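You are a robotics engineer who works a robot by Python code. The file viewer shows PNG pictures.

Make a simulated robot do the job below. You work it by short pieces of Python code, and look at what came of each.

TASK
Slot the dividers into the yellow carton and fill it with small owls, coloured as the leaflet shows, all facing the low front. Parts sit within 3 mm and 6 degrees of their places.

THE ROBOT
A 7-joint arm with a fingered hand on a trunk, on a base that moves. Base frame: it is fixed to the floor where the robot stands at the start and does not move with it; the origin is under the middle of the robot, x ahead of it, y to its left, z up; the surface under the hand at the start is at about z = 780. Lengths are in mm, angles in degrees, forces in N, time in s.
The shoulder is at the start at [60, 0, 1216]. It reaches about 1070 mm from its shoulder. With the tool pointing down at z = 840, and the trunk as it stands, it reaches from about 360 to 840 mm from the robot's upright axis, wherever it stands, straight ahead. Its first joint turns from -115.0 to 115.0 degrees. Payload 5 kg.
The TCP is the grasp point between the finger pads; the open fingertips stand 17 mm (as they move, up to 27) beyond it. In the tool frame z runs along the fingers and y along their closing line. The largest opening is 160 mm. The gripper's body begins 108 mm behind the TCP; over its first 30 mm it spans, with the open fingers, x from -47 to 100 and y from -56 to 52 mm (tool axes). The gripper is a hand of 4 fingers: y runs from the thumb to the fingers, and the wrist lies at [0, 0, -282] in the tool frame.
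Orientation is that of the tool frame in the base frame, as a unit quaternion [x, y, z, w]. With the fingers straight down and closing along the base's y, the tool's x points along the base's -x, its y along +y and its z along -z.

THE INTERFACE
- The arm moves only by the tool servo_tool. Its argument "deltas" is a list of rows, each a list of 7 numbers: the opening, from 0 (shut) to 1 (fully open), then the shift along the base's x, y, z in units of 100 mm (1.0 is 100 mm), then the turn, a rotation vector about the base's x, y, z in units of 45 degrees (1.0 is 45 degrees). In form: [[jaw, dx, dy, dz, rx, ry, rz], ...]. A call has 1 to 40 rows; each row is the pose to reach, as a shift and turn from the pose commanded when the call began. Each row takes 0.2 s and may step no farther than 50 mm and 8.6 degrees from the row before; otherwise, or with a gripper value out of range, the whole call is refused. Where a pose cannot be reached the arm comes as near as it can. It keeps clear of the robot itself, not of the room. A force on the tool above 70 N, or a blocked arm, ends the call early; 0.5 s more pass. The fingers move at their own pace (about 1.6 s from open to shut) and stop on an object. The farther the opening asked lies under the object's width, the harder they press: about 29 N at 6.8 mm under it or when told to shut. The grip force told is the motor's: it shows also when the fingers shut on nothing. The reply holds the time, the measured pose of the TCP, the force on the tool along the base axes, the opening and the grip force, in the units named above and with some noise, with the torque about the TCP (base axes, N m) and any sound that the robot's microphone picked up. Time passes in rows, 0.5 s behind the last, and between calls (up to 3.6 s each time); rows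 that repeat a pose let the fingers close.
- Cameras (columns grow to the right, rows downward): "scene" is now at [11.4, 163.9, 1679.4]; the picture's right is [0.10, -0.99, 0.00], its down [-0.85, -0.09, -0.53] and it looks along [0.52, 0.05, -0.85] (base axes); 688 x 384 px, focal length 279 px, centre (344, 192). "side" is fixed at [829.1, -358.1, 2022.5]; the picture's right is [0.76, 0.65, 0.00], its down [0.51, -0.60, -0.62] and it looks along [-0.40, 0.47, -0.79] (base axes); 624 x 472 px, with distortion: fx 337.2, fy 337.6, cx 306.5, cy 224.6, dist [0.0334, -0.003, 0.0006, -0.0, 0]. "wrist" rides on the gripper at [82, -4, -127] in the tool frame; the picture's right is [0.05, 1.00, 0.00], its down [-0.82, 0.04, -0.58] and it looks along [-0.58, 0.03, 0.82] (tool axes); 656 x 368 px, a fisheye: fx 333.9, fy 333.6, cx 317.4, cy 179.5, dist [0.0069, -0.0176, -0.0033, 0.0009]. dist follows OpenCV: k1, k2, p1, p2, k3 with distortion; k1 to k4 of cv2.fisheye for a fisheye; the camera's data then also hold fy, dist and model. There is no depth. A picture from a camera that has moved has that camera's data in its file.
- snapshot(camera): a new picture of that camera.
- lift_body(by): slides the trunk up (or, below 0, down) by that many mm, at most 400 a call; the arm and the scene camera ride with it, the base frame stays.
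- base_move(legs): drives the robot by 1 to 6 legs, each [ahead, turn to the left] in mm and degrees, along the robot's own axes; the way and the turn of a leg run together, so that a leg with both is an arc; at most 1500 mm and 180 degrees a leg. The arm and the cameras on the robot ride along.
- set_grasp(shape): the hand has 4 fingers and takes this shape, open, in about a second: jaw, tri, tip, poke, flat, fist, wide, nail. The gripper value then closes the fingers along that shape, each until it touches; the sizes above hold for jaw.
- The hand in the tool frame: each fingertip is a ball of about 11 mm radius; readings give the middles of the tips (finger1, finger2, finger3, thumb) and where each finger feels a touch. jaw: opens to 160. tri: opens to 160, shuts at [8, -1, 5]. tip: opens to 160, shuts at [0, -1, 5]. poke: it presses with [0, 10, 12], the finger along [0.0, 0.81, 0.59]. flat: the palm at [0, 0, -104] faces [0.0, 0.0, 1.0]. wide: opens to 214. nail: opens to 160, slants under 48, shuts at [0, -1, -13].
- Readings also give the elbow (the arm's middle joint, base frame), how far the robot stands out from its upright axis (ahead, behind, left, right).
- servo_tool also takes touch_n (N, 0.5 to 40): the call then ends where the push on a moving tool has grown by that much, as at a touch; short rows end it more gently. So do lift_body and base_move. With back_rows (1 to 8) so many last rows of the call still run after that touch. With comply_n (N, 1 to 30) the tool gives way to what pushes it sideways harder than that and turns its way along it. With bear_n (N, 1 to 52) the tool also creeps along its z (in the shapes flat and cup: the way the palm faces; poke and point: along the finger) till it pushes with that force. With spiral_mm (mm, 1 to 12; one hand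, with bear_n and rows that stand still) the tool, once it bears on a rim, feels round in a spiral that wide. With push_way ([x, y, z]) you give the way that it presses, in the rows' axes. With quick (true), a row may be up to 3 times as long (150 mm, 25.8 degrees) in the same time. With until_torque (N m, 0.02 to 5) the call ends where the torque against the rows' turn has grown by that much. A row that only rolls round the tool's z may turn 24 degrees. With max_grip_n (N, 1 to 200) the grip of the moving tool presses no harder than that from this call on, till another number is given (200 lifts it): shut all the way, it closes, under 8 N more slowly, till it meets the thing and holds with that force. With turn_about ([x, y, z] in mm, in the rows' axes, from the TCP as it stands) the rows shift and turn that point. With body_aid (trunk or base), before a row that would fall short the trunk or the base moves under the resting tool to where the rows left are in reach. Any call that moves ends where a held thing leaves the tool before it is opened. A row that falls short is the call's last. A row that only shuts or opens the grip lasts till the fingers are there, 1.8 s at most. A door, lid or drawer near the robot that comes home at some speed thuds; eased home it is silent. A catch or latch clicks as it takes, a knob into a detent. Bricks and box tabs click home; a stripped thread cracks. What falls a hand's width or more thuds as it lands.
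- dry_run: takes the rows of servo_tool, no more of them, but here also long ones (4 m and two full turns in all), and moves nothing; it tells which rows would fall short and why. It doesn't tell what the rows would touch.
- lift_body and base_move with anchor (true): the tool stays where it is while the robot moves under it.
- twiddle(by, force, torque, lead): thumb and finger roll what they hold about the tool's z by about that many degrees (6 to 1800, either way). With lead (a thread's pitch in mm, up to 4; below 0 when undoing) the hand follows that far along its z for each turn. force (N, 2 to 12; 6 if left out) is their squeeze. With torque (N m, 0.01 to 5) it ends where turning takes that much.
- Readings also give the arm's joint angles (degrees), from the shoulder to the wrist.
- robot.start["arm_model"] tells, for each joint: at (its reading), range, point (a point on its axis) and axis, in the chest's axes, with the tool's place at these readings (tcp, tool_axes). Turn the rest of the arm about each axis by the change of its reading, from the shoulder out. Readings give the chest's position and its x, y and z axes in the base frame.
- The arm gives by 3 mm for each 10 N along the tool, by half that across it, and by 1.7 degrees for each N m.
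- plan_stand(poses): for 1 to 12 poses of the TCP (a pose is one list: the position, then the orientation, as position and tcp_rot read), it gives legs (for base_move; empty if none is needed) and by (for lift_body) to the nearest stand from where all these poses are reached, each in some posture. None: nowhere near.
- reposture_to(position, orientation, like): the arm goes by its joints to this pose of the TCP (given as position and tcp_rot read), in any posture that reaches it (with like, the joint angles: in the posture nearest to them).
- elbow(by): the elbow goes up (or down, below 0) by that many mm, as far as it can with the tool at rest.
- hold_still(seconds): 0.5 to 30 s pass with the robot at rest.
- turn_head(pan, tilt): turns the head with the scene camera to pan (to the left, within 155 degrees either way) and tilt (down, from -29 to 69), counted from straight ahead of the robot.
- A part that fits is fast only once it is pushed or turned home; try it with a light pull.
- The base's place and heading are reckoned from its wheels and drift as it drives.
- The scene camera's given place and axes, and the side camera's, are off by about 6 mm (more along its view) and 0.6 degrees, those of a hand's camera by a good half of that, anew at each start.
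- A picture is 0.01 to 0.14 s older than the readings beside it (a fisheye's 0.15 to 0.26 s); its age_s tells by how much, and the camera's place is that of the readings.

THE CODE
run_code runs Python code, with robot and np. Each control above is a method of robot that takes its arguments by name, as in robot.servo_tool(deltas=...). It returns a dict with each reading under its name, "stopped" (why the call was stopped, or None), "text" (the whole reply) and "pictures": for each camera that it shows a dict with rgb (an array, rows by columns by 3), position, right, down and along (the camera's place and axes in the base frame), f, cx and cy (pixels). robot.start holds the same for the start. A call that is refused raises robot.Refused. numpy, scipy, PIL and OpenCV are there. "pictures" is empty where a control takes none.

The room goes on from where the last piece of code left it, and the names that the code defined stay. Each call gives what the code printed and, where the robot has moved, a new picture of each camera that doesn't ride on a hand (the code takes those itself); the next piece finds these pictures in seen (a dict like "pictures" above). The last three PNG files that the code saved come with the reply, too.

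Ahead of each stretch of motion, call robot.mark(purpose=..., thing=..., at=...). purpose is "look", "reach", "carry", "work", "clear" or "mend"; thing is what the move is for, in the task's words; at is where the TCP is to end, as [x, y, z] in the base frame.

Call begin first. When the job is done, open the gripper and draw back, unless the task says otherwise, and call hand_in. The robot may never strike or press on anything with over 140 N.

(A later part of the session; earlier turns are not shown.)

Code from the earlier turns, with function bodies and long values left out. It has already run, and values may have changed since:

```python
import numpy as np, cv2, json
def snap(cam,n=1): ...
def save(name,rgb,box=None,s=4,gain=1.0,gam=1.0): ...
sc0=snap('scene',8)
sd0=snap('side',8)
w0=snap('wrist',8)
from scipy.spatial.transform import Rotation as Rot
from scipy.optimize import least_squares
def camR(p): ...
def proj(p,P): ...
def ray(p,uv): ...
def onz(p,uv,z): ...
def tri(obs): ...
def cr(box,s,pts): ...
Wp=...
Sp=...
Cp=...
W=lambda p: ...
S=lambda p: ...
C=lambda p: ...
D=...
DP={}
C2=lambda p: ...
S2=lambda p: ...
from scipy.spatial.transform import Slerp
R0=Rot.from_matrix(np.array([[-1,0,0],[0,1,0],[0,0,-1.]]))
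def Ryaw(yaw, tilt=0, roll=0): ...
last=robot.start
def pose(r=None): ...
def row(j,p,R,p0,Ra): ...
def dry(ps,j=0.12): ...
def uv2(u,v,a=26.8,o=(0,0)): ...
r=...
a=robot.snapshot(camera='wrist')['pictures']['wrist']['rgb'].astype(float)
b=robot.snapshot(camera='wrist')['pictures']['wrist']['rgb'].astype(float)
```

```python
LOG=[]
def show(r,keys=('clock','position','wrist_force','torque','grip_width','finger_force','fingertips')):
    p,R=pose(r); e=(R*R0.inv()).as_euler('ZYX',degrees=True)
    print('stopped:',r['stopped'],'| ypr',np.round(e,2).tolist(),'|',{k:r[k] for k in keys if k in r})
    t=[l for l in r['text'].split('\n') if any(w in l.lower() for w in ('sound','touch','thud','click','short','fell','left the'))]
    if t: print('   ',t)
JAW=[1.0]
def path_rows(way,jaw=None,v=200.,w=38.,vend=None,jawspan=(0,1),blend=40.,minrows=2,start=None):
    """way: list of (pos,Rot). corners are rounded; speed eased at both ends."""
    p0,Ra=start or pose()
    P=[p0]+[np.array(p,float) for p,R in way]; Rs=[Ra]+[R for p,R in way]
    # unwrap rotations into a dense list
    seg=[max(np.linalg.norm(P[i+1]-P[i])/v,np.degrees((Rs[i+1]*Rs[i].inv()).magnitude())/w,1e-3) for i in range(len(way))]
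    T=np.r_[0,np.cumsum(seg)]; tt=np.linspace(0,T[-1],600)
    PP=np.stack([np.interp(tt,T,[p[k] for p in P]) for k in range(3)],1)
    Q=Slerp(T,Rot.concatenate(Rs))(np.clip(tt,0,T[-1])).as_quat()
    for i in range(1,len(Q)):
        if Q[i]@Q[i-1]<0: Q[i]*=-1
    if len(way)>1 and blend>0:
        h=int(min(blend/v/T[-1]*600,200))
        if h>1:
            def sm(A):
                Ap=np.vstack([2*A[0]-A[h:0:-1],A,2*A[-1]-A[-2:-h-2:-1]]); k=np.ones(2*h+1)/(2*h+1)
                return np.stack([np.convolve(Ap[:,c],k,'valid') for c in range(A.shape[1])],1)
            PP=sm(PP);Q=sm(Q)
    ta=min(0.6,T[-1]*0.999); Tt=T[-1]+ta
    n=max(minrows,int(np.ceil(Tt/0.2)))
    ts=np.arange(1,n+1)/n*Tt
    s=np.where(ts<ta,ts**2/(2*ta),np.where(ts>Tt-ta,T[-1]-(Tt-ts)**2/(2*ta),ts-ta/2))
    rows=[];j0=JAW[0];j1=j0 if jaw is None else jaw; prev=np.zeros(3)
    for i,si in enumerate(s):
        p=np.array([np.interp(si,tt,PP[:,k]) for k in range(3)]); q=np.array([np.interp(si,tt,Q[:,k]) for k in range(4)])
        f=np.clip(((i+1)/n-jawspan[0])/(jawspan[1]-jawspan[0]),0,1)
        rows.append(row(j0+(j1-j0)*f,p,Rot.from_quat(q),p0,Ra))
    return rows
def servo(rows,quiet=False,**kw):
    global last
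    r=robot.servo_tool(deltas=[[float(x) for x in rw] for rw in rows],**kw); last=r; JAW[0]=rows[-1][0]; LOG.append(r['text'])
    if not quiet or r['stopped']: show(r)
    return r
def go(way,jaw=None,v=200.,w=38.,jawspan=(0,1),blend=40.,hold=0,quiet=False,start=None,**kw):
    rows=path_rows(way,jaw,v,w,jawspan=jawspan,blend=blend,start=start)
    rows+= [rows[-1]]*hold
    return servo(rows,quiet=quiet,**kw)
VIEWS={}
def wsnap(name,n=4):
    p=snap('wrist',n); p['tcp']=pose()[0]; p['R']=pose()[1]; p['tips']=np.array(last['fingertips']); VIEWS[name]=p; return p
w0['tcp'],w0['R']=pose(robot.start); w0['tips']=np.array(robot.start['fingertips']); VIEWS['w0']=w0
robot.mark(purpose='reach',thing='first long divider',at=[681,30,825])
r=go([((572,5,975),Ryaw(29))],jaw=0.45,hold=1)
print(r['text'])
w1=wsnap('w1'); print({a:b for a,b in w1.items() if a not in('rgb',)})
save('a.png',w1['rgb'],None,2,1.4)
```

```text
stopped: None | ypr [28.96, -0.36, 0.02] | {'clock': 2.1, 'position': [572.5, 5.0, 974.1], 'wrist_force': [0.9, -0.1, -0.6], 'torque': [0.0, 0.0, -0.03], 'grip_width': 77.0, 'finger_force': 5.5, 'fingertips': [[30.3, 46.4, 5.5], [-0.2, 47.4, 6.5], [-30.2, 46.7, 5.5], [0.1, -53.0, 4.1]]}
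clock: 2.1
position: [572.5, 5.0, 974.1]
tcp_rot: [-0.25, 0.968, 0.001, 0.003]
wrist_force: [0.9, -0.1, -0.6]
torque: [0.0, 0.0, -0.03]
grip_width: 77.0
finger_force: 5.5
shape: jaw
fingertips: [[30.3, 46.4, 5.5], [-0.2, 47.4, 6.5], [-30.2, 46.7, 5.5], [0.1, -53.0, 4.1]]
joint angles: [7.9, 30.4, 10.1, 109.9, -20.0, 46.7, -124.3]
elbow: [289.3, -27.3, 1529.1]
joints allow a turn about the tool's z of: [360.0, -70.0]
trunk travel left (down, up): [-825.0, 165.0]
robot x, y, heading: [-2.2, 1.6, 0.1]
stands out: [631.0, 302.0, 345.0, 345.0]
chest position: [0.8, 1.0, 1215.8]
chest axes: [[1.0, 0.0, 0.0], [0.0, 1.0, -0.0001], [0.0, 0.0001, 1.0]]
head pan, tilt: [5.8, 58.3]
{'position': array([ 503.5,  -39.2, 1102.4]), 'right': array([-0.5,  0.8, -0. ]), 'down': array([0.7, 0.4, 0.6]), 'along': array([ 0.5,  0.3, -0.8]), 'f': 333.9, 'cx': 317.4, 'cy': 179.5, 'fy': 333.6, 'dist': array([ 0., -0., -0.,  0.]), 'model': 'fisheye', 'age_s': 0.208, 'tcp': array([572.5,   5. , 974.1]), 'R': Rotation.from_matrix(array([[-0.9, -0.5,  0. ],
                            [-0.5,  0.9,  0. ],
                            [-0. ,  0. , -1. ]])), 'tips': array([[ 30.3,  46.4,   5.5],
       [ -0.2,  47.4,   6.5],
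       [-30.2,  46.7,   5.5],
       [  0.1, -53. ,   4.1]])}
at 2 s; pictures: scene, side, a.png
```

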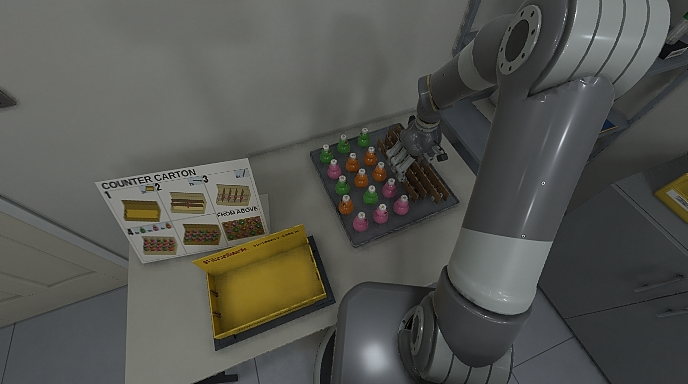

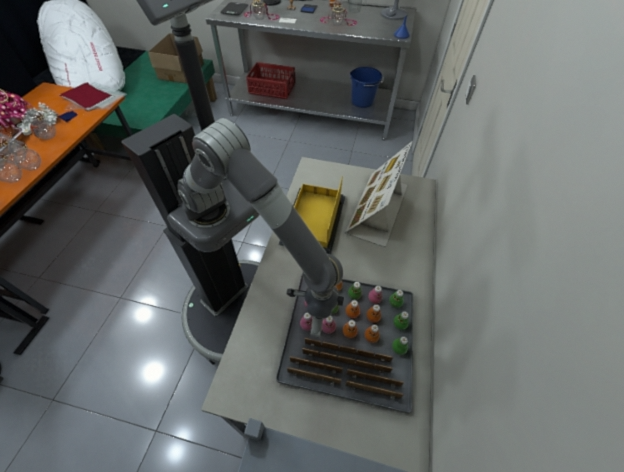

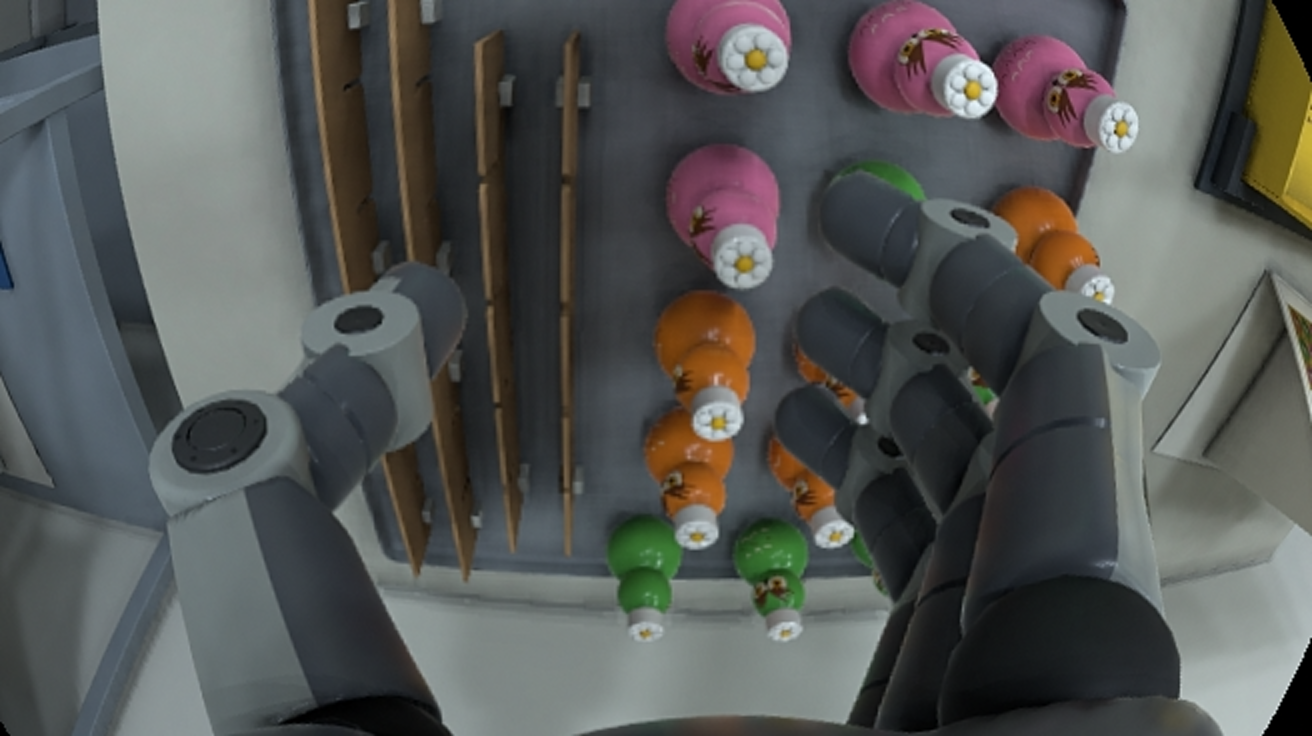

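```python
def toolcam(p):
    Rm=p['R'].as_matrix(); q=dict(p)
    q['position']=Rm.T@(p['position']-p['tcp'])
    for k in('right','down','along'): q[k]=Rm.T@p[k]
    return q
np.set_printoptions(precision=3)
for p in (w0,w1):
    q=toolcam(p); print(q['position'],q['right'],q['down'],q['along'])
np.set_printoptions(precision=1)
def onx(q,uv,x):
    d=ray(q,uv); t=(x-q['position'][0])/d[:,0]; return q['position']+d*t[:,None]
Z=lambda p:cr((0,0),2,p)
for nm,p,pts in [('open',w0,[((1064,239),42),((1121,333),42),((254,316),13),((243,427),14),((1008,226),30)]),('77',w1,[((970,217),42),((1101,324),42),((930,343),12),((358,319),13),((219,434),14),((862,210),30),((832,323),0),((806,416),-30),((428,302),0)])]:
    q=toolcam(p)
    for uv,x in pts: print(nm,uv,onx(q,Z(uv),x))
sc1=snap('scene',4); sd1=snap('side',4)
save('a.png',sc1['rgb'],(370,100,470,210),9,1.6)
save('b.png',sd1['rgb'],(265,170,365,270),10,1.4)
save('c.png',w1['rgb'],(320,0,590,160),5,1.4)
```

```text
[  82.248   -3.764 -127.636] [0.054 0.999 0.001] [-0.814  0.044 -0.579] [-0.578  0.031  0.815]
[  80.963   -5.204 -128.816] [0.051 0.999 0.001] [-0.816  0.043 -0.577] [-0.576  0.029  0.817]
open (1064, 239) [[ 42.   82.5 -23.6]]
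open (1121, 333) [[ 42.   71.8 -58.3]]
open (254, 316) [[ 13.  -80.7 -20.3]]
open (243, 427) [[ 14.  -64.6 -55.5]]
open (1008, 226) [[30.  91.5 10.3]]
77 (970, 217) [[ 42.   58.1 -23.7]]
77 (1101, 324) [[ 42.   64.9 -59.5]]
77 (930, 343) [[ 12.   59.7 -20.6]]
77 (358, 319) [[ 13.  -56.8 -22.7]]
77 (219, 434) [[ 14.  -69.3 -59.8]]
77 (862, 210) [[30.  47.5  4.6]]
77 (832, 323) [[ 0.  46.6  4.9]]
77 (806, 416) [[-30.   46.2   5.5]]
77 (428, 302) [[  0.  -51.3   6.3]]
at 2 s; pictures: a.png, b.png, c.png
```

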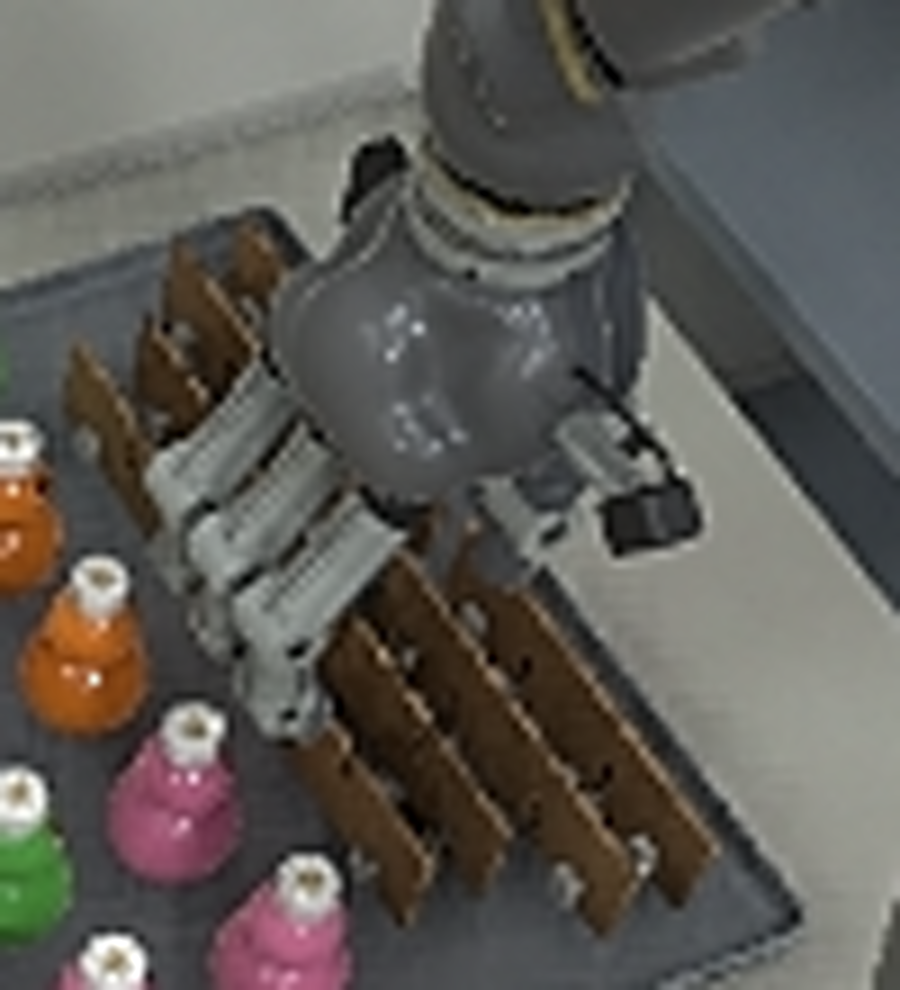

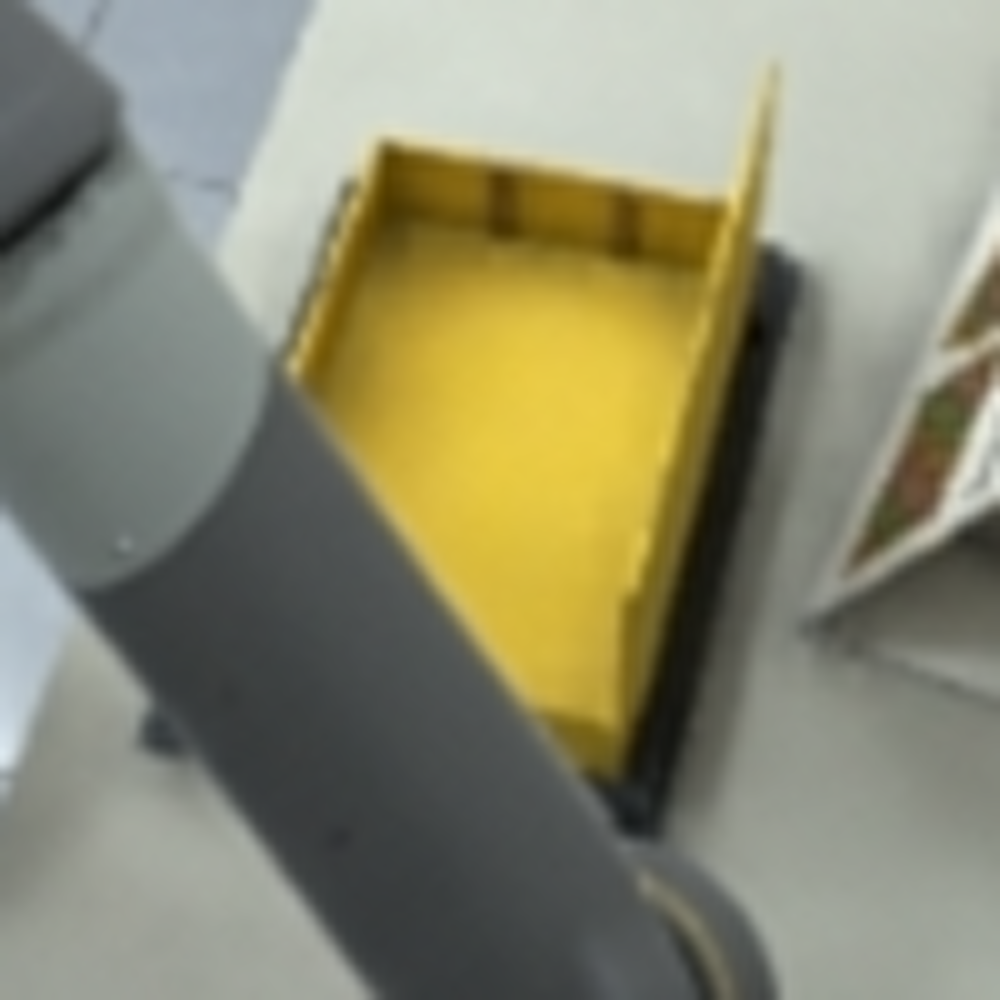

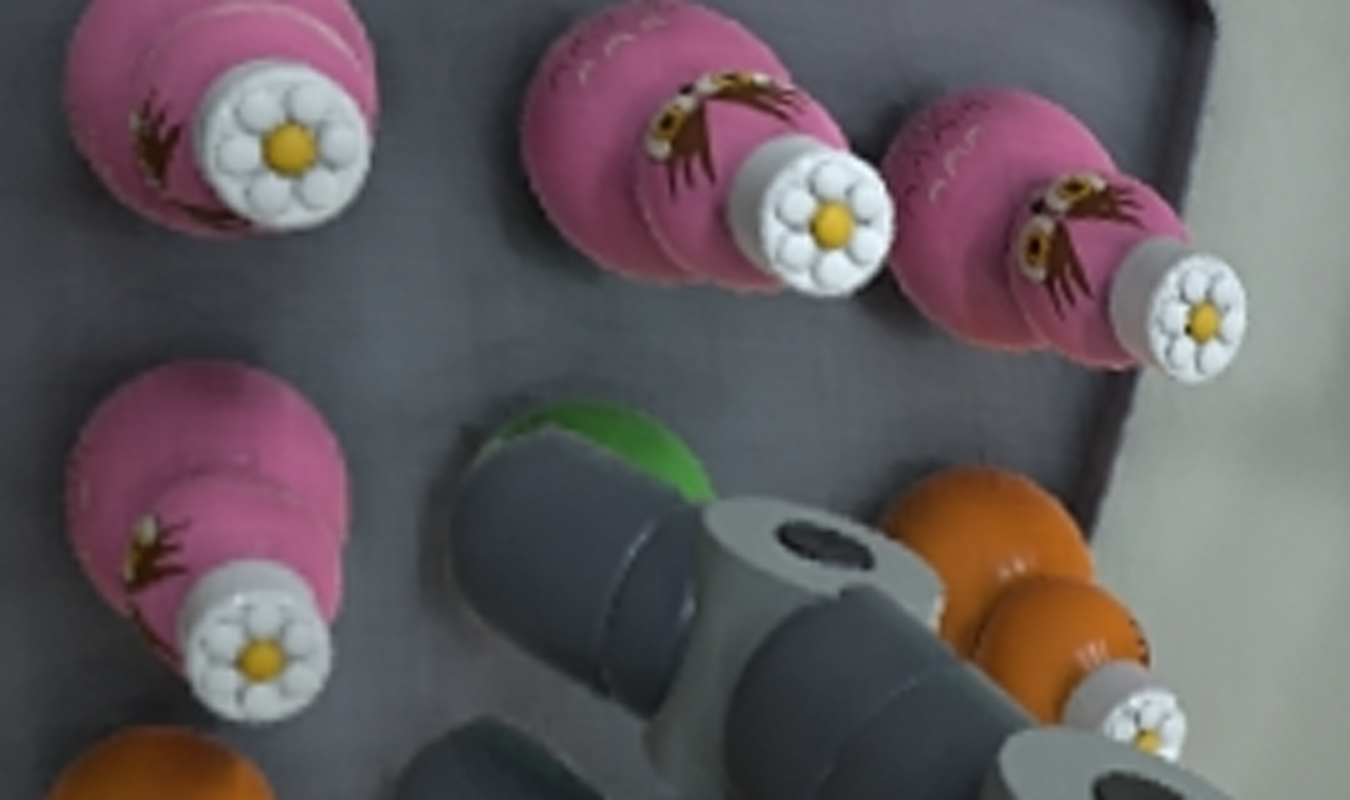

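```python
OW={'r0c0':(430,165),'r0c1':(496,207),'r0c2':(571.8,229.8),'r0c3':(640,268.3),'r0c4':(710,308),'r1c0':(470,86),'r1c1':(539.3,123.9),'r1c2':(608.6,162.5),'r1c3':(678.3,200.7),'r1c4':(769.3,244.7),'r2c0':(510.7,12.8),'r2c1':(576.2,56.2),'r2c2':(645.6,94.6),'r2c3':(716.6,133.3),'r2c4':(812.9,164.2)}
for k in('r0c0','r1c0'): OW[k]=tuple(onz(sc0,cr((295,100),7,Cp[k]),866)[0][:2])
OW={k:np.array([v[0],v[1],875.]) for k,v in OW.items()}
def dots(p):
    a=np.asarray(p['rgb'],np.float32); R_,G_,B_=a[...,0],a[...,1],a[...,2]
    y=np.clip((np.minimum(R_,G_*1.25)-B_)/np.maximum(R_,20),0,1)
    m=((y>0.45)&(G_>0.68*R_)&(G_<0.95*R_)&(R_>70)).astype(np.uint8)
    n,lab,st,cen=cv2.connectedComponentsWithStats(m)
    white=(a.min(2)>0.72*a.max(2))&(a.max(2)>85)
    out=[]
    for i in range(1,n):
        if st[i,4]<5 or st[i,4]>900: continue
        mi=(lab==i).astype(np.uint8)
        d1=cv2.dilate(mi,np.ones((3,3),np.uint8)); d2=cv2.dilate(mi,np.ones((7,7),np.uint8)); d15=cv2.dilate(mi,np.ones((5,5),np.uint8))
        ring=(d2>0)&(d15==0)
        if white[ring].mean()<0.55: continue
        wgt=np.clip(y/np.percentile(y[mi>0],60),0,1)*(d1>0)
        yy,xx=np.nonzero(wgt>0.12); ww=wgt[yy,xx]
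        out.append((np.sum(xx*ww)/ww.sum(),np.sum(yy*ww)/ww.sum(),np.sqrt(ww.sum()/np.pi)))
    return np.array(out).reshape(-1,3)
def match(p,tol=9,src=None):
    d=dots(p); res={}
    for k,X in (src or OW).items():
        if not len(d):break
        uv=proj(p,X)[0]; e=np.linalg.norm(d[:,:2]-uv,axis=1); i=e.argmin()
        if e[i]<tol: res[k]=d[i]
    return res
m0=match(w0,12);m1=match(w1,12)
np.set_printoptions(precision=2)
for k in OW:
    s=k+' '+str(m0.get(k))+' '+str(m1.get(k))
    if k in m0 and k in m1: s+=str(tri([(w0,m0[k][:2]),(w1,m1[k][:2])]))
    print(s)
save('a.png',w1['rgb'],(220,5,320,145),9,1.6)
save('b.png',w1['rgb'],(200,140,320,300),8,1.6)
```

```text
r0c0 None [560.09  64.04   3.51]
r0c1 [456.64  33.33   3.57] [548.97 147.7    2.29](array([496.92, 208.72, 876.59]), [0.2, 0.2])
r0c2 [459.41 110.93   3.14] None
r0c3 None None
r0c4 None None
r1c0 None [485.83  44.67   4.38]
r1c1 [362.82  69.38   3.71] None
r1c2 [391.69 137.95   3.24] None
r1c3 [413.08 193.18   2.75] [417.38 267.94   2.5 ](array([682.16, 200.57, 877.73]), [0.9, 0.9])
r1c4 [427.77 247.32   2.02] None
r2c0 [242.51  34.63   3.79] [377.38  29.47   5.2 ](array([514.62,  14.82, 875.99]), [0.2, 0.2])
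r2c1 [288.53 102.4    3.59] [371.7  131.7    4.33](array([580.33,  57.4 , 876.42]), [0.4, 0.4])
r2c2 [324.11 165.23   3.1 ] [358.77 211.21   3.39](array([649.9 ,  95.64, 877.1 ]), [0.6, 0.6])
r2c3 [352.32 215.97   2.58] [348.08 268.08   2.57](array([719.66, 133.65, 877.55]), [0.9, 0.9])
r2c4 [365.07 268.44   2.02] [322.14 316.47   2.02](array([816.97, 163.46, 877.88]), [1.2, 1.2])
at 2 s; pictures: a.png, b.png
```

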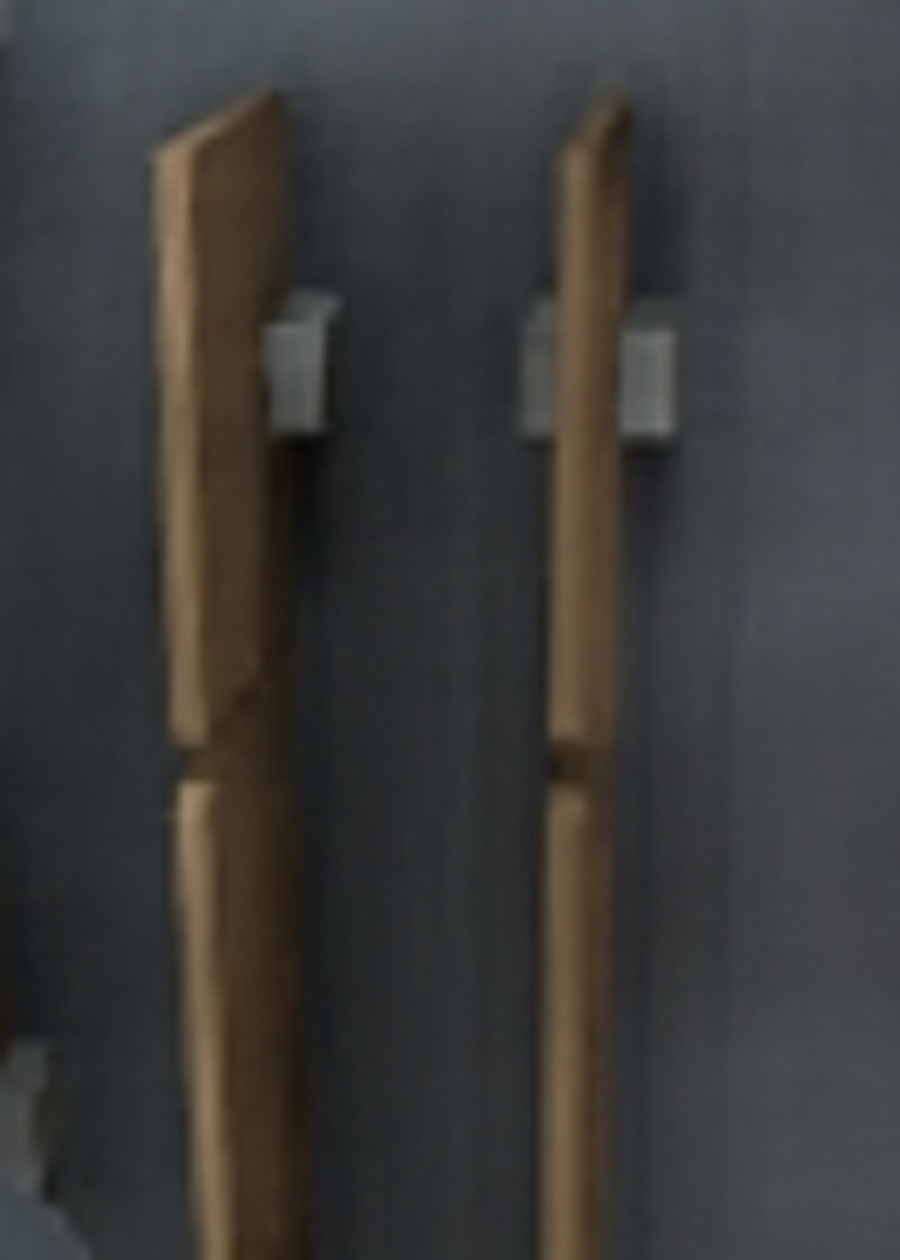

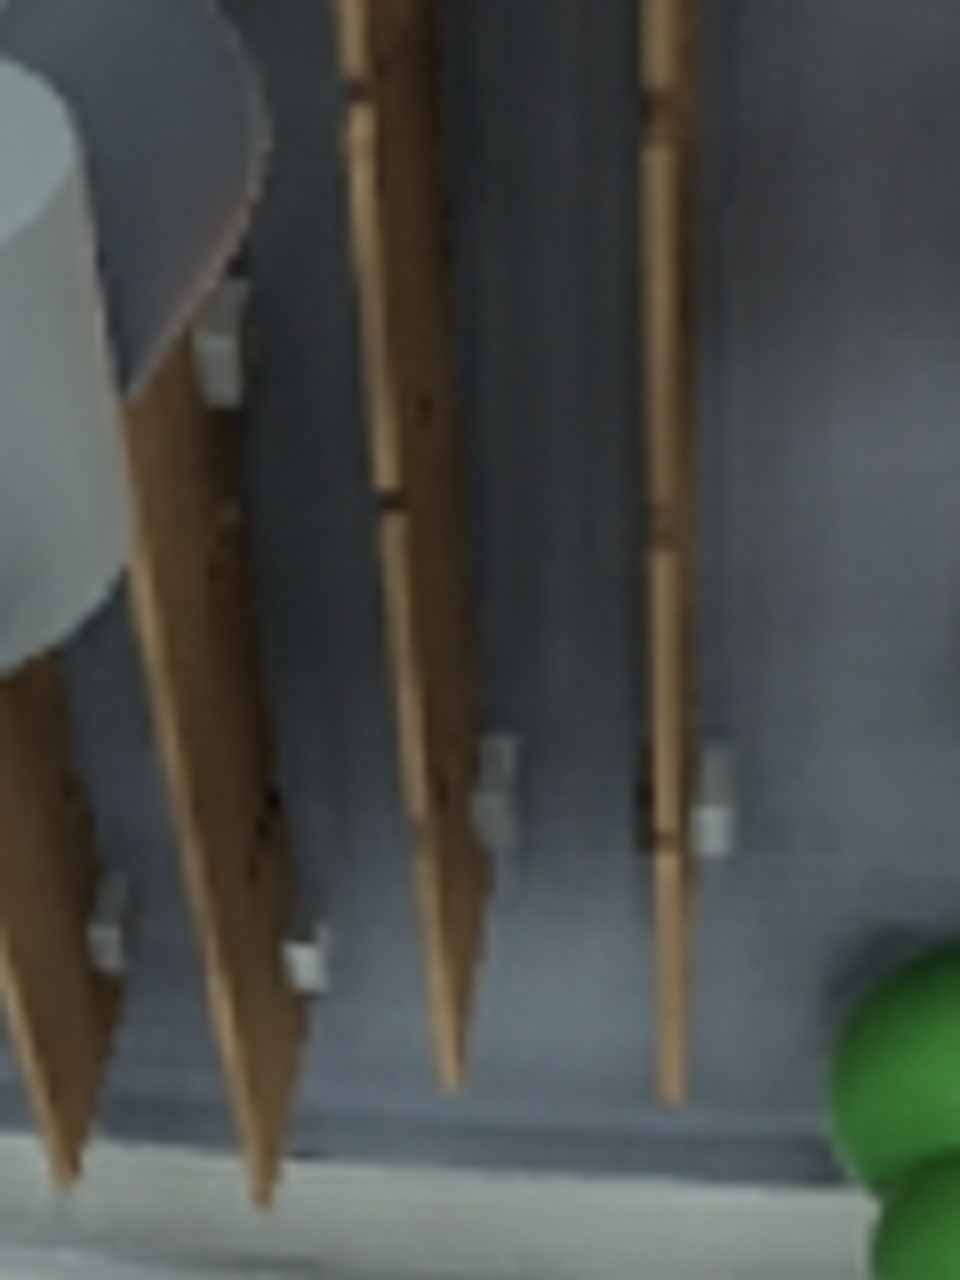

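```python
CAL=np.zeros(6)  # translation (camera axes), rotation (deg, camera axes)
def cal(p,c=None):
    c=CAL if c is None else c
    M=camR(p); q=dict(p)
    q['position']=p['position']+M.T@c[:3]
    M2=Rot.from_rotvec(c[3:6],degrees=True).as_matrix().T@M
    q['right'],q['down'],q['along']=M2
    return q
OBS=[] # (view, point, uv, sigma)
def addcaps(name,tol=9):
    m=match(cal(VIEWS[name]),tol)
    for k,d in m.items(): OBS.append((name,k,d[:2],0.3))
    return m
addcaps('w0',12);addcaps('w1',12)
A=lambda p:cr((220,5),9,p); B=lambda p:cr((200,140),8,p)
for k,a,b in [('L1n',W((505,163)),A((574,150))),('L1f',W((1118,1088)),B((671,1106))),('L2n',W((379,240)),A((172,152))),('L2f',W((1012,1120)),B((451,1093))),
              ('L1s1',W((646,384)),A((567,764))),('L1s2',W((787,593)),B((658,118))),('L1s3',W((911,783)),B((663,527))),('L1s4',W((1027,952)),B((667,840))),
              ('L2s1',W((521,447)),A((192,764))),('L2s2',W((661,654)),B((356,92))),('L2s3',W((795,836)),B((390,500))),('L2s4',W((911,992)),B((422,832))),
              ('S2f',W((966,1222)),B((262,1208))),('S4f',W((870,1250)),B((66,1190))),('L1nb',W((572,110)),A((618,90))),('L2nb',W((455,180)),A((275,88)))]:
    OBS.append(('w0',k,a,0.6));OBS.append(('w1',k,b,0.6))
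PT={}
def BA(verbose=True,posesig=(0.15,0.02),skip=()):
    global CAL
    ob=[o for o in OBS if o[1] not in skip]
    cnt={}
    for o in ob: cnt.setdefault(o[1],[]).append(o)
    ks=[k for k in cnt if len(cnt[k])>1]; vs=sorted({o[0] for o in ob})
    X0=[tri([(cal(VIEWS[o[0]]),o[2]) for o in cnt[k]])[0] for k in ks]
    byv={v:[o for o in ob if o[0]==v and o[1] in ks] for v in vs}
    idx={v:[ks.index(o[1]) for o in byv[v]] for v in vs}
    caps=[i for i,k in enumerate(ks) if k[0]=='r']
    def f(x,full=False):
        c=x[:6]; X=x[6:6+3*len(ks)].reshape(-1,3); dv=x[6+3*len(ks):].reshape(-1,6); res=[];per={}
        for j,v in enumerate(vs):
            if not byv[v]: continue
            e=proj(cal(VIEWS[v],c+dv[j]),X[idx[v]])-np.array([o[2] for o in byv[v]]); per[v]=e
            res.append((e/np.array([o[3] for o in byv[v]])[:,None]).ravel())
        if full: return per
        res+=[c[:3]/3,c[3:]/0.35,(dv[:,:3]/posesig[0]).ravel(),(dv[:,3:]/posesig[1]).ravel()]
        if caps: res.append((X[caps,2]-X[caps,2].mean())/0.2)
        return np.concatenate(res)
    s=least_squares(f,np.r_[CAL,np.ravel(X0),np.zeros(6*len(vs))],loss='soft_l1',f_scale=2)
    CAL=s.x[:6]; cov=np.linalg.inv(s.jac.T@s.jac)
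    for k,X in zip(ks,s.x[6:6+3*len(ks)].reshape(-1,3)): PT[k]=X
    print('CAL',CAL,'sd',np.sqrt(np.diag(cov))[:6])
    per=f(s.x,True)
    for v in per: 
        bad=[(o[1],np.round(e,1).tolist()) for o,e in zip(byv[v],per[v]) if np.linalg.norm(e)>3*o[3]]
        print(v,len(per[v]),'rms',round(float(np.sqrt((per[v]**2).mean())),2),'dv',s.x[6+3*len(ks):].reshape(-1,6)[vs.index(v)],bad)
    if verbose:
        for k in ks: print(k,PT[k])
BA()
for k in ['L1','L2']:
    d=PT[k+'f']-PT[k+'n']; print(k,np.linalg.norm(d),np.degrees(np.arctan2(d[1],d[0])),(PT[k+'f']+PT[k+'n'])/2,[round(np.linalg.norm(PT[k+'s%d'%i]-PT[k+'n']),1) for i in (1,2,3,4)])
```

```text
CAL [-0.94  7.79  4.1  -0.02  0.23  0.27] sd [1.64 3.21 3.69 0.16 0.23 0.31]
w0 23 rms 0.3 dv [-0.03  0.03 -0.04 -0.01 -0.   -0.  ] []
w1 23 rms 0.23 dv [ 0.03 -0.02  0.05  0.01  0.    0.  ] []
r0c1 [504.85 206.6  885.76]
r1c3 [685.65 198.88 885.81]
r2c0 [521.62  17.83 885.78]
r2c1 [585.37  58.97 885.79]
r2c2 [653.28  96.18 885.8 ]
r2c3 [721.62 133.27 885.8 ]
r2c4 [816.9  162.38 885.79]
L1n [556.48 -36.11 846.49]
L1f [817.03 105.98 847.14]
L2n [572.52 -65.99 848.02]
L2f [834.13  75.89 846.16]
L1s1 [606.24  -8.65 846.11]
L1s2 [659.67  20.55 846.55]
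L1s3 [710.5   48.82 848.95]
L1s4 [767.84  78.78 843.07]
L2s1 [622.64 -38.76 846.71]
L2s2 [675.65 -10.6  846.33]
L2s3 [730.4   18.64 844.01]
L2s4 [782.95  47.53 845.27]
S2f [883.16  62.38 846.09]
S4f [898.14  31.69 847.39]
L1nb [557.48 -35.63 796.97]
L2nb [573.45 -65.67 799.24]
L1 296.77376080427535 28.60470045309631 [686.75  34.93 846.81] [np.float64(56.8), np.float64(117.7), np.float64(175.9), np.float64(240.6)]
L2 297.6153038604846 28.47346712928549 [703.33   4.95 847.09] [np.float64(57.1), np.float64(117.1), np.float64(179.2), np.float64(239.1)]
at 2 s; pictures: none, as the robot has not moved
```

```python
r=robot.snapshot(camera='wrist'); print(r['text'],r['taken'])
w1b=snap('wrist',4)
np.set_printoptions(precision=4)
for p in (w1,w1b): print(p['position'],p['right'],p['down'],p['along'],p['age_s'])
np.set_printoptions(precision=2)
a=match(w1,12);b=match(w1b,12)
for k in a:
    if k in b: print(k,a[k],b[k]-a[k])
```

```text
taken 
[ 503.5  -39.2 1102.4] [-0.5285  0.8489 -0.0013] [0.6899 0.4304 0.5821] [ 0.4947  0.3068 -0.8131] 0.208
[ 503.5  -39.2 1102.4] [-0.5285  0.8489 -0.0013] [0.6899 0.4304 0.5821] [ 0.4947  0.3068 -0.8131] 0.208
r0c0 [560.09  64.04   3.51] [-0.    0.   -0.02]
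r0c1 [548.97 147.7    2.29] [ 0.01 -0.01 -0.01]
r1c0 [485.83  44.67   4.38] [-0.    0.   -0.01]
r1c3 [417.38 267.94   2.5 ] [-0.   -0.01  0.  ]
r2c0 [377.38  29.47   5.2 ] [ 0.01 -0.    0.01]
r2c1 [371.7  131.7    4.33] [0.04 0.   0.02]
r2c2 [358.77 211.21   3.39] [-0.01  0.   -0.  ]
r2c3 [348.08 268.08   2.57] [-0.   -0.   -0.01]
r2c4 [322.14 316.47   2.02] [-0.    0.01  0.  ]
at 2 s; pictures: none, as the robot has not moved
```

```python
r=go([((683,32,895),Ryaw(28.7))],jaw=18/160,hold=3)
w2=wsnap('w2'); q=toolcam(w2); np.set_printoptions(precision=3); print(q['position'],q['right'],q['down'],q['along']); np.set_printoptions(precision=2)
save('a.png',w2['rgb'],None,2,1.4)
CAL=np.zeros(6)
print(match(w2,14))
sc2=snap('scene',3); save('b.png',sc2['rgb'],(350,90,450,200),9,1.6)
```

```text
stopped: None | ypr [28.96, -0.03, 0.11] | {'clock': 4.5, 'position': [681.6, 32.4, 895.5], 'wrist_force': [0.1, -0.2, -0.9], 'torque': [0.0, 0.02, 0.01], 'grip_width': 15.7, 'finger_force': 0.0, 'fingertips': [[30.5, 17.0, 6.2], [0.3, 16.5, 5.8], [-30.7, 16.9, 6.5], [-0.8, -15.9, 1.5]]}
[  82.749   -5.237 -128.152] [ 0.051  0.999 -0.002] [-0.815  0.041 -0.578] [-0.577  0.031  0.816]
{'r0c2': array([616.93, 169.32,   3.23]), 'r0c3': array([574.28, 245.98,   2.74]), 'r1c1': array([591.85,  44.41,   4.9 ]), 'r1c2': array([552.87, 162.53,   4.34]), 'r2c1': array([484.81,   8.77,   6.92]), 'r2c4': array([365.58, 327.9 ,   2.86])}
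at 5 s; pictures: scene, side, a.png, b.png
```

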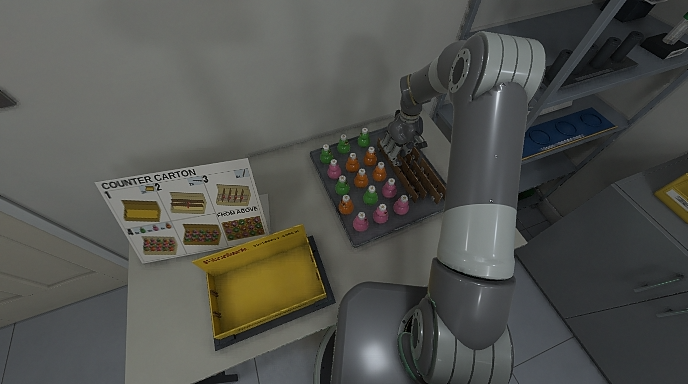

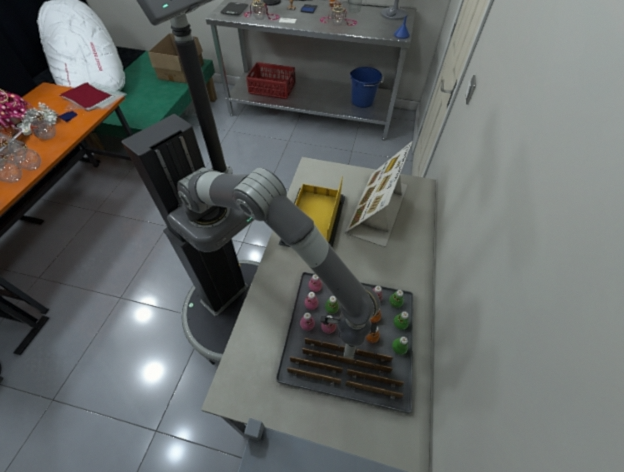

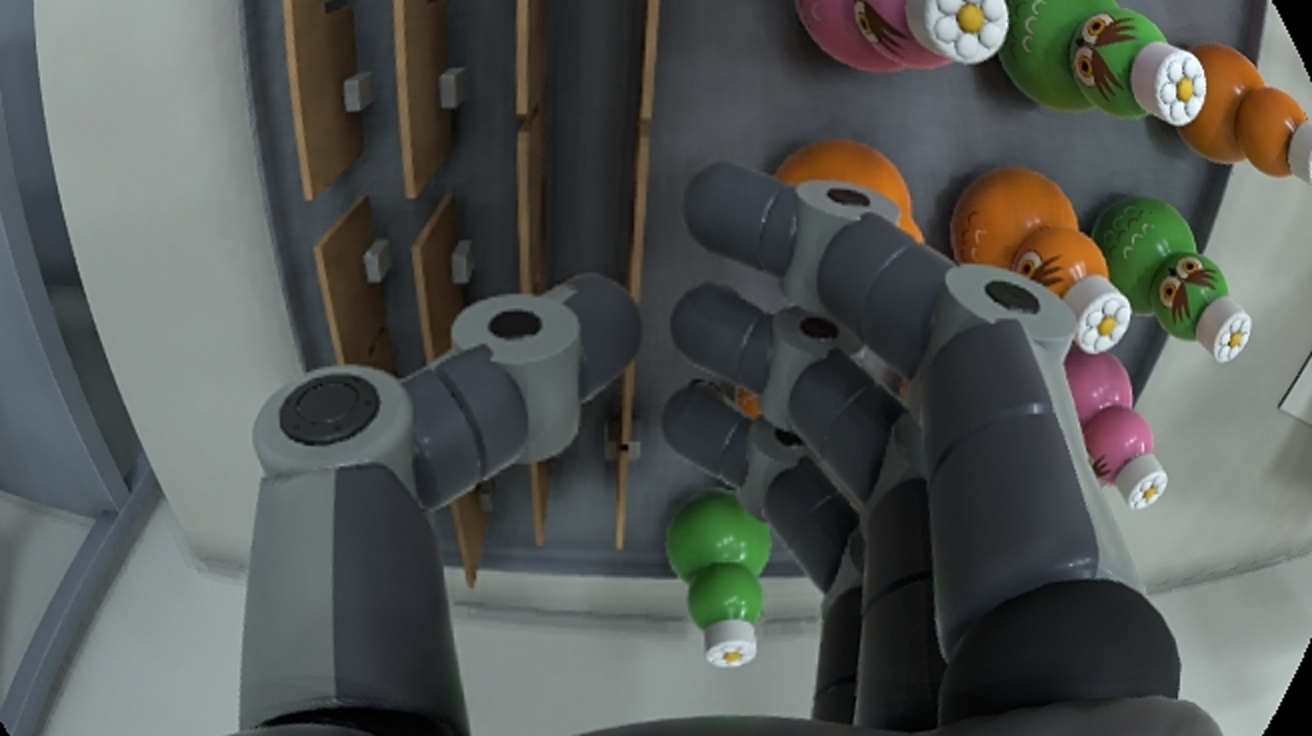

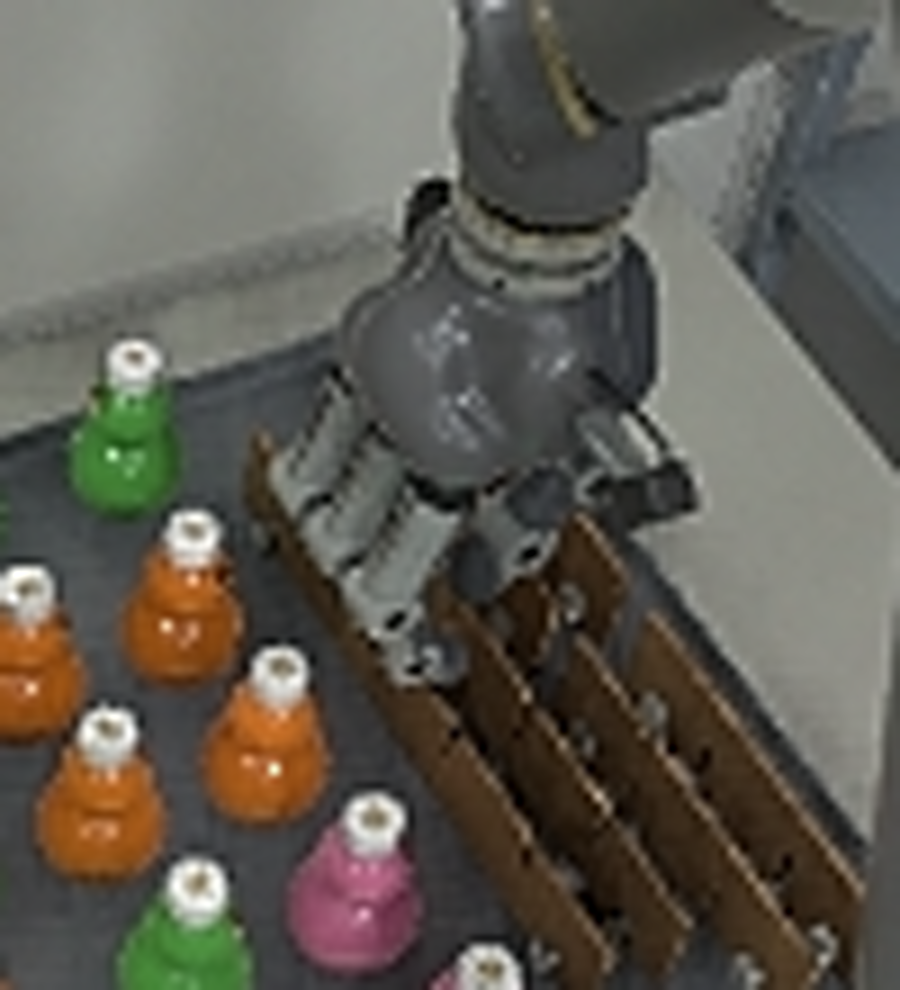

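```python
m=addcaps('w2',14)
save('a.png',w2['rgb'],(130,0,350,150),6,1.6)
save('b.png',w2['rgb'],(210,180,350,310),9,1.6)
q=toolcam(w2)
for uv,x in [((849,197),42),((1011,297),42),((818,328),12),((515,324),13),((329,410),14),((730,208),30),((712,322),0),((700,418),-30),((597,317),0)]: print(uv,onx(q,Z(uv),x))
BA()
```

```text
(849, 197) [[ 42.    36.49 -15.78]]
(1011, 297) [[ 42.    53.24 -50.31]]
(818, 328) [[ 12.    36.59 -14.01]]
(515, 324) [[ 13.   -24.96 -19.14]]
(329, 410) [[ 14.   -52.49 -49.  ]]
(730, 208) [[30.   17.87  3.82]]
(712, 322) [[ 0.   17.44  5.64]]
(700, 418) [[-30.    17.84   5.86]]
(597, 317) [[ 0.   -9.81  5.63]]
CAL [-1.71  5.22  2.84  0.47  0.56  0.11] sd [1.07 2.35 3.11 0.12 0.12 0.19]
w0 26 rms 0.33 dv [-0.03  0.05 -0.08 -0.01 -0.01  0.  ] []
w1 23 rms 0.29 dv [ 0.07 -0.22  0.21  0.03  0.01 -0.01] []
w2 5 rms 0.29 dv [-0.05  0.15 -0.09 -0.01 -0.    0.  ] [('r2c4', [-0.1, 0.9])]
r0c1 [499.39 209.92 878.53]
r0c2 [577.83 230.47 878.47]
r1c1 [545.81 125.8  878.46]
r1c2 [614.65 163.7  878.44]
r1c3 [683.72 202.16 878.49]
r2c0 [517.6   16.77 878.5 ]
r2c1 [582.63  59.26 878.49]
r2c2 [651.51  97.4  878.48]
r2c3 [720.54 135.35 878.46]
r2c4 [815.47 164.86 878.42]
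L1n [553.56 -38.55 836.78]
L1f [818.68 108.43 837.15]
L2n [570.54 -69.47 837.23]
L2f [836.55  77.82 835.86]
L1s1 [604.48  -9.97 836.49]
L1s2 [658.92  20.3  837.02]
L1s3 [710.57  49.5  839.49]
L1s4 [768.75  80.41 833.23]
L2s1 [621.84 -40.93 836.22]
L2s2 [675.75 -11.58 836.26]
L2s3 [731.29  18.72 834.  ]
L2s4 [784.49  48.54 835.26]
S2f [886.66  64.27 835.41]
S4f [902.15  32.97 836.63]
L1nb [554.22 -38.14 785.37]
L2nb [571.11 -69.22 786.58]
at 5 s; pictures: a.png, b.png
```

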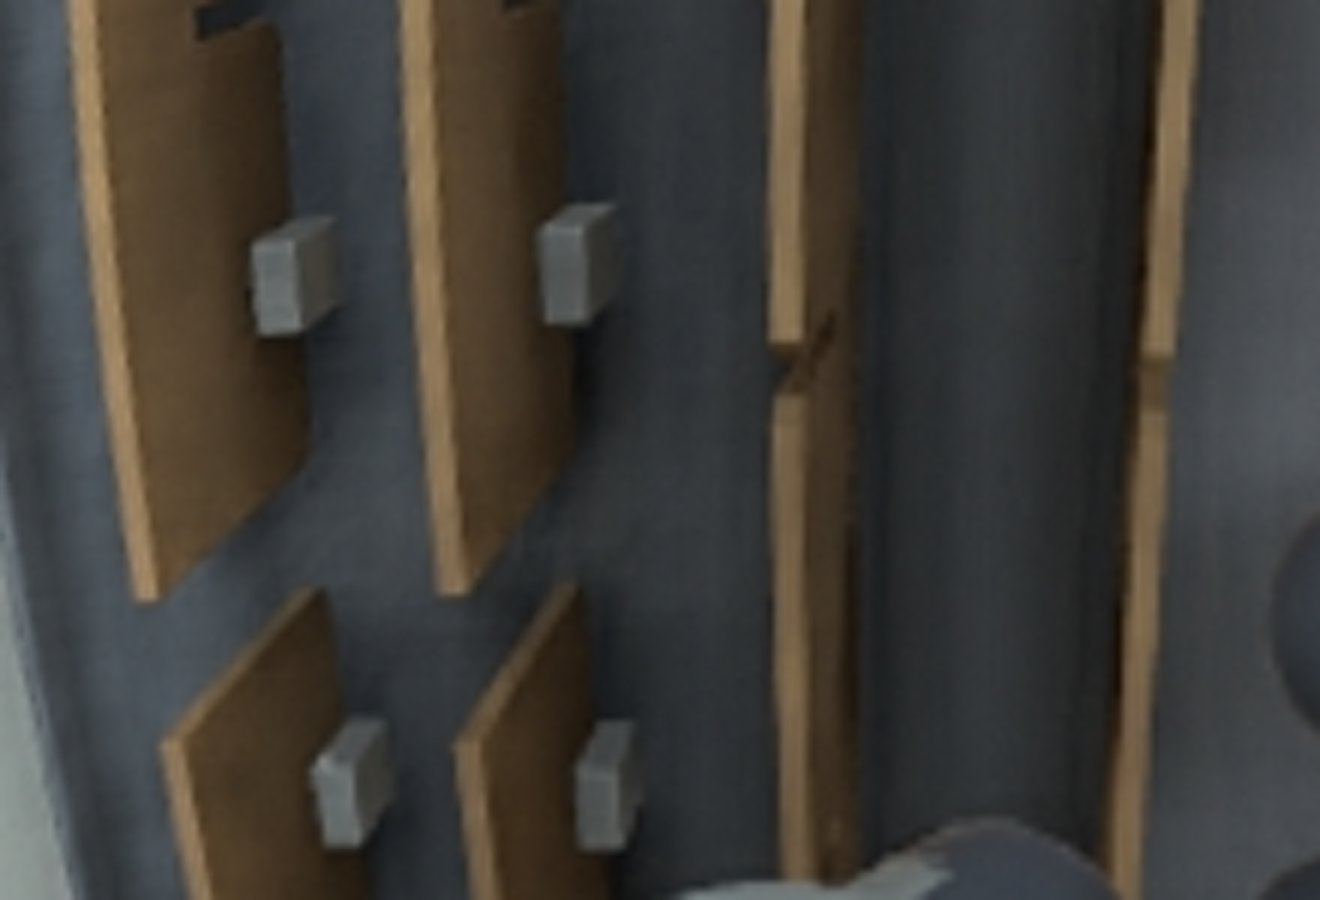

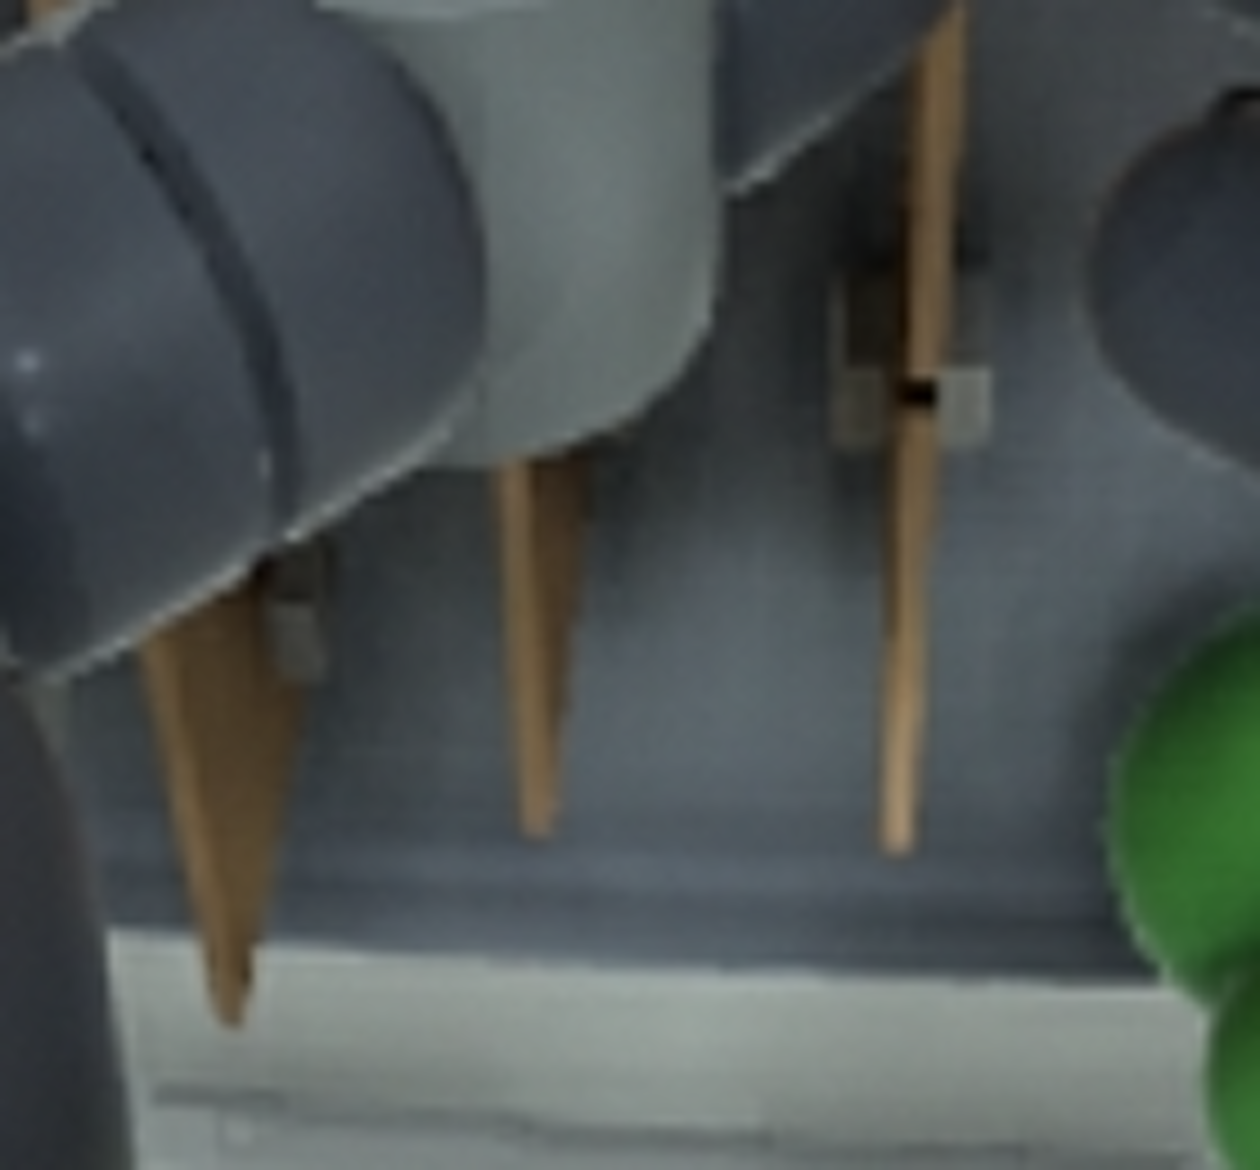

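```python
r=robot.hold_still(seconds=0.5); last=r; show(r)
w3=wsnap('w3'); q=toolcam(w3); np.set_printoptions(precision=4); print(q['position'],q['right'],q['down'],q['along'])
for p in (w2,w3): print(p['position'],p['right'],p['down'],p['along'])
np.set_printoptions(precision=2)
a=match(w2,14);b=match(w3,14)
for k in a:
    if k in b: print(k,a[k],b[k]-a[k])
save('a.png',w3['rgb'],None,2,1.4)
```

```text
stopped: None | ypr [28.96, -0.03, 0.11] | {'clock': 5.1, 'position': [681.6, 32.4, 895.6], 'wrist_force': [0.2, 0.6, 0.4], 'torque': [-0.01, 0.05, 0.0], 'grip_width': 17.1, 'finger_force': 0.0, 'fingertips': [[29.8, 19.5, 5.6], [0.8, 18.9, 6.1], [-30.4, 18.9, 6.4], [-0.2, -21.7, 4.1]]}
[  82.7488   -5.2376 -128.0518] [ 0.0513  0.9987 -0.0016] [-0.8152  0.041  -0.5777] [-0.5769  0.0308  0.8162]
[ 611.8  -12.5 1023.6] [-0.5284  0.849   0.0035] [0.6938 0.4294 0.5782] [ 0.4894  0.3079 -0.8159]
[ 611.8  -12.5 1023.6] [-0.5285  0.849   0.0035] [0.6937 0.4295 0.5782] [ 0.4894  0.3079 -0.8159]
r0c2 [616.93 169.32   3.23] [-0.12  0.16 -0.04]
r0c3 [574.28 245.98   2.74] [-0.08  0.   -0.02]
r1c1 [591.85  44.41   4.9 ] [-0.05 -0.01  0.02]
r1c2 [552.87 162.53   4.34] [-0.07 -0.02 -0.01]
r2c1 [484.81   8.77   6.92] [-0.05  0.06  0.02]
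r2c4 [365.58 327.9    2.86] [-0.01 -0.17 -0.02]
at 5 s; pictures: scene, side, a.png
```

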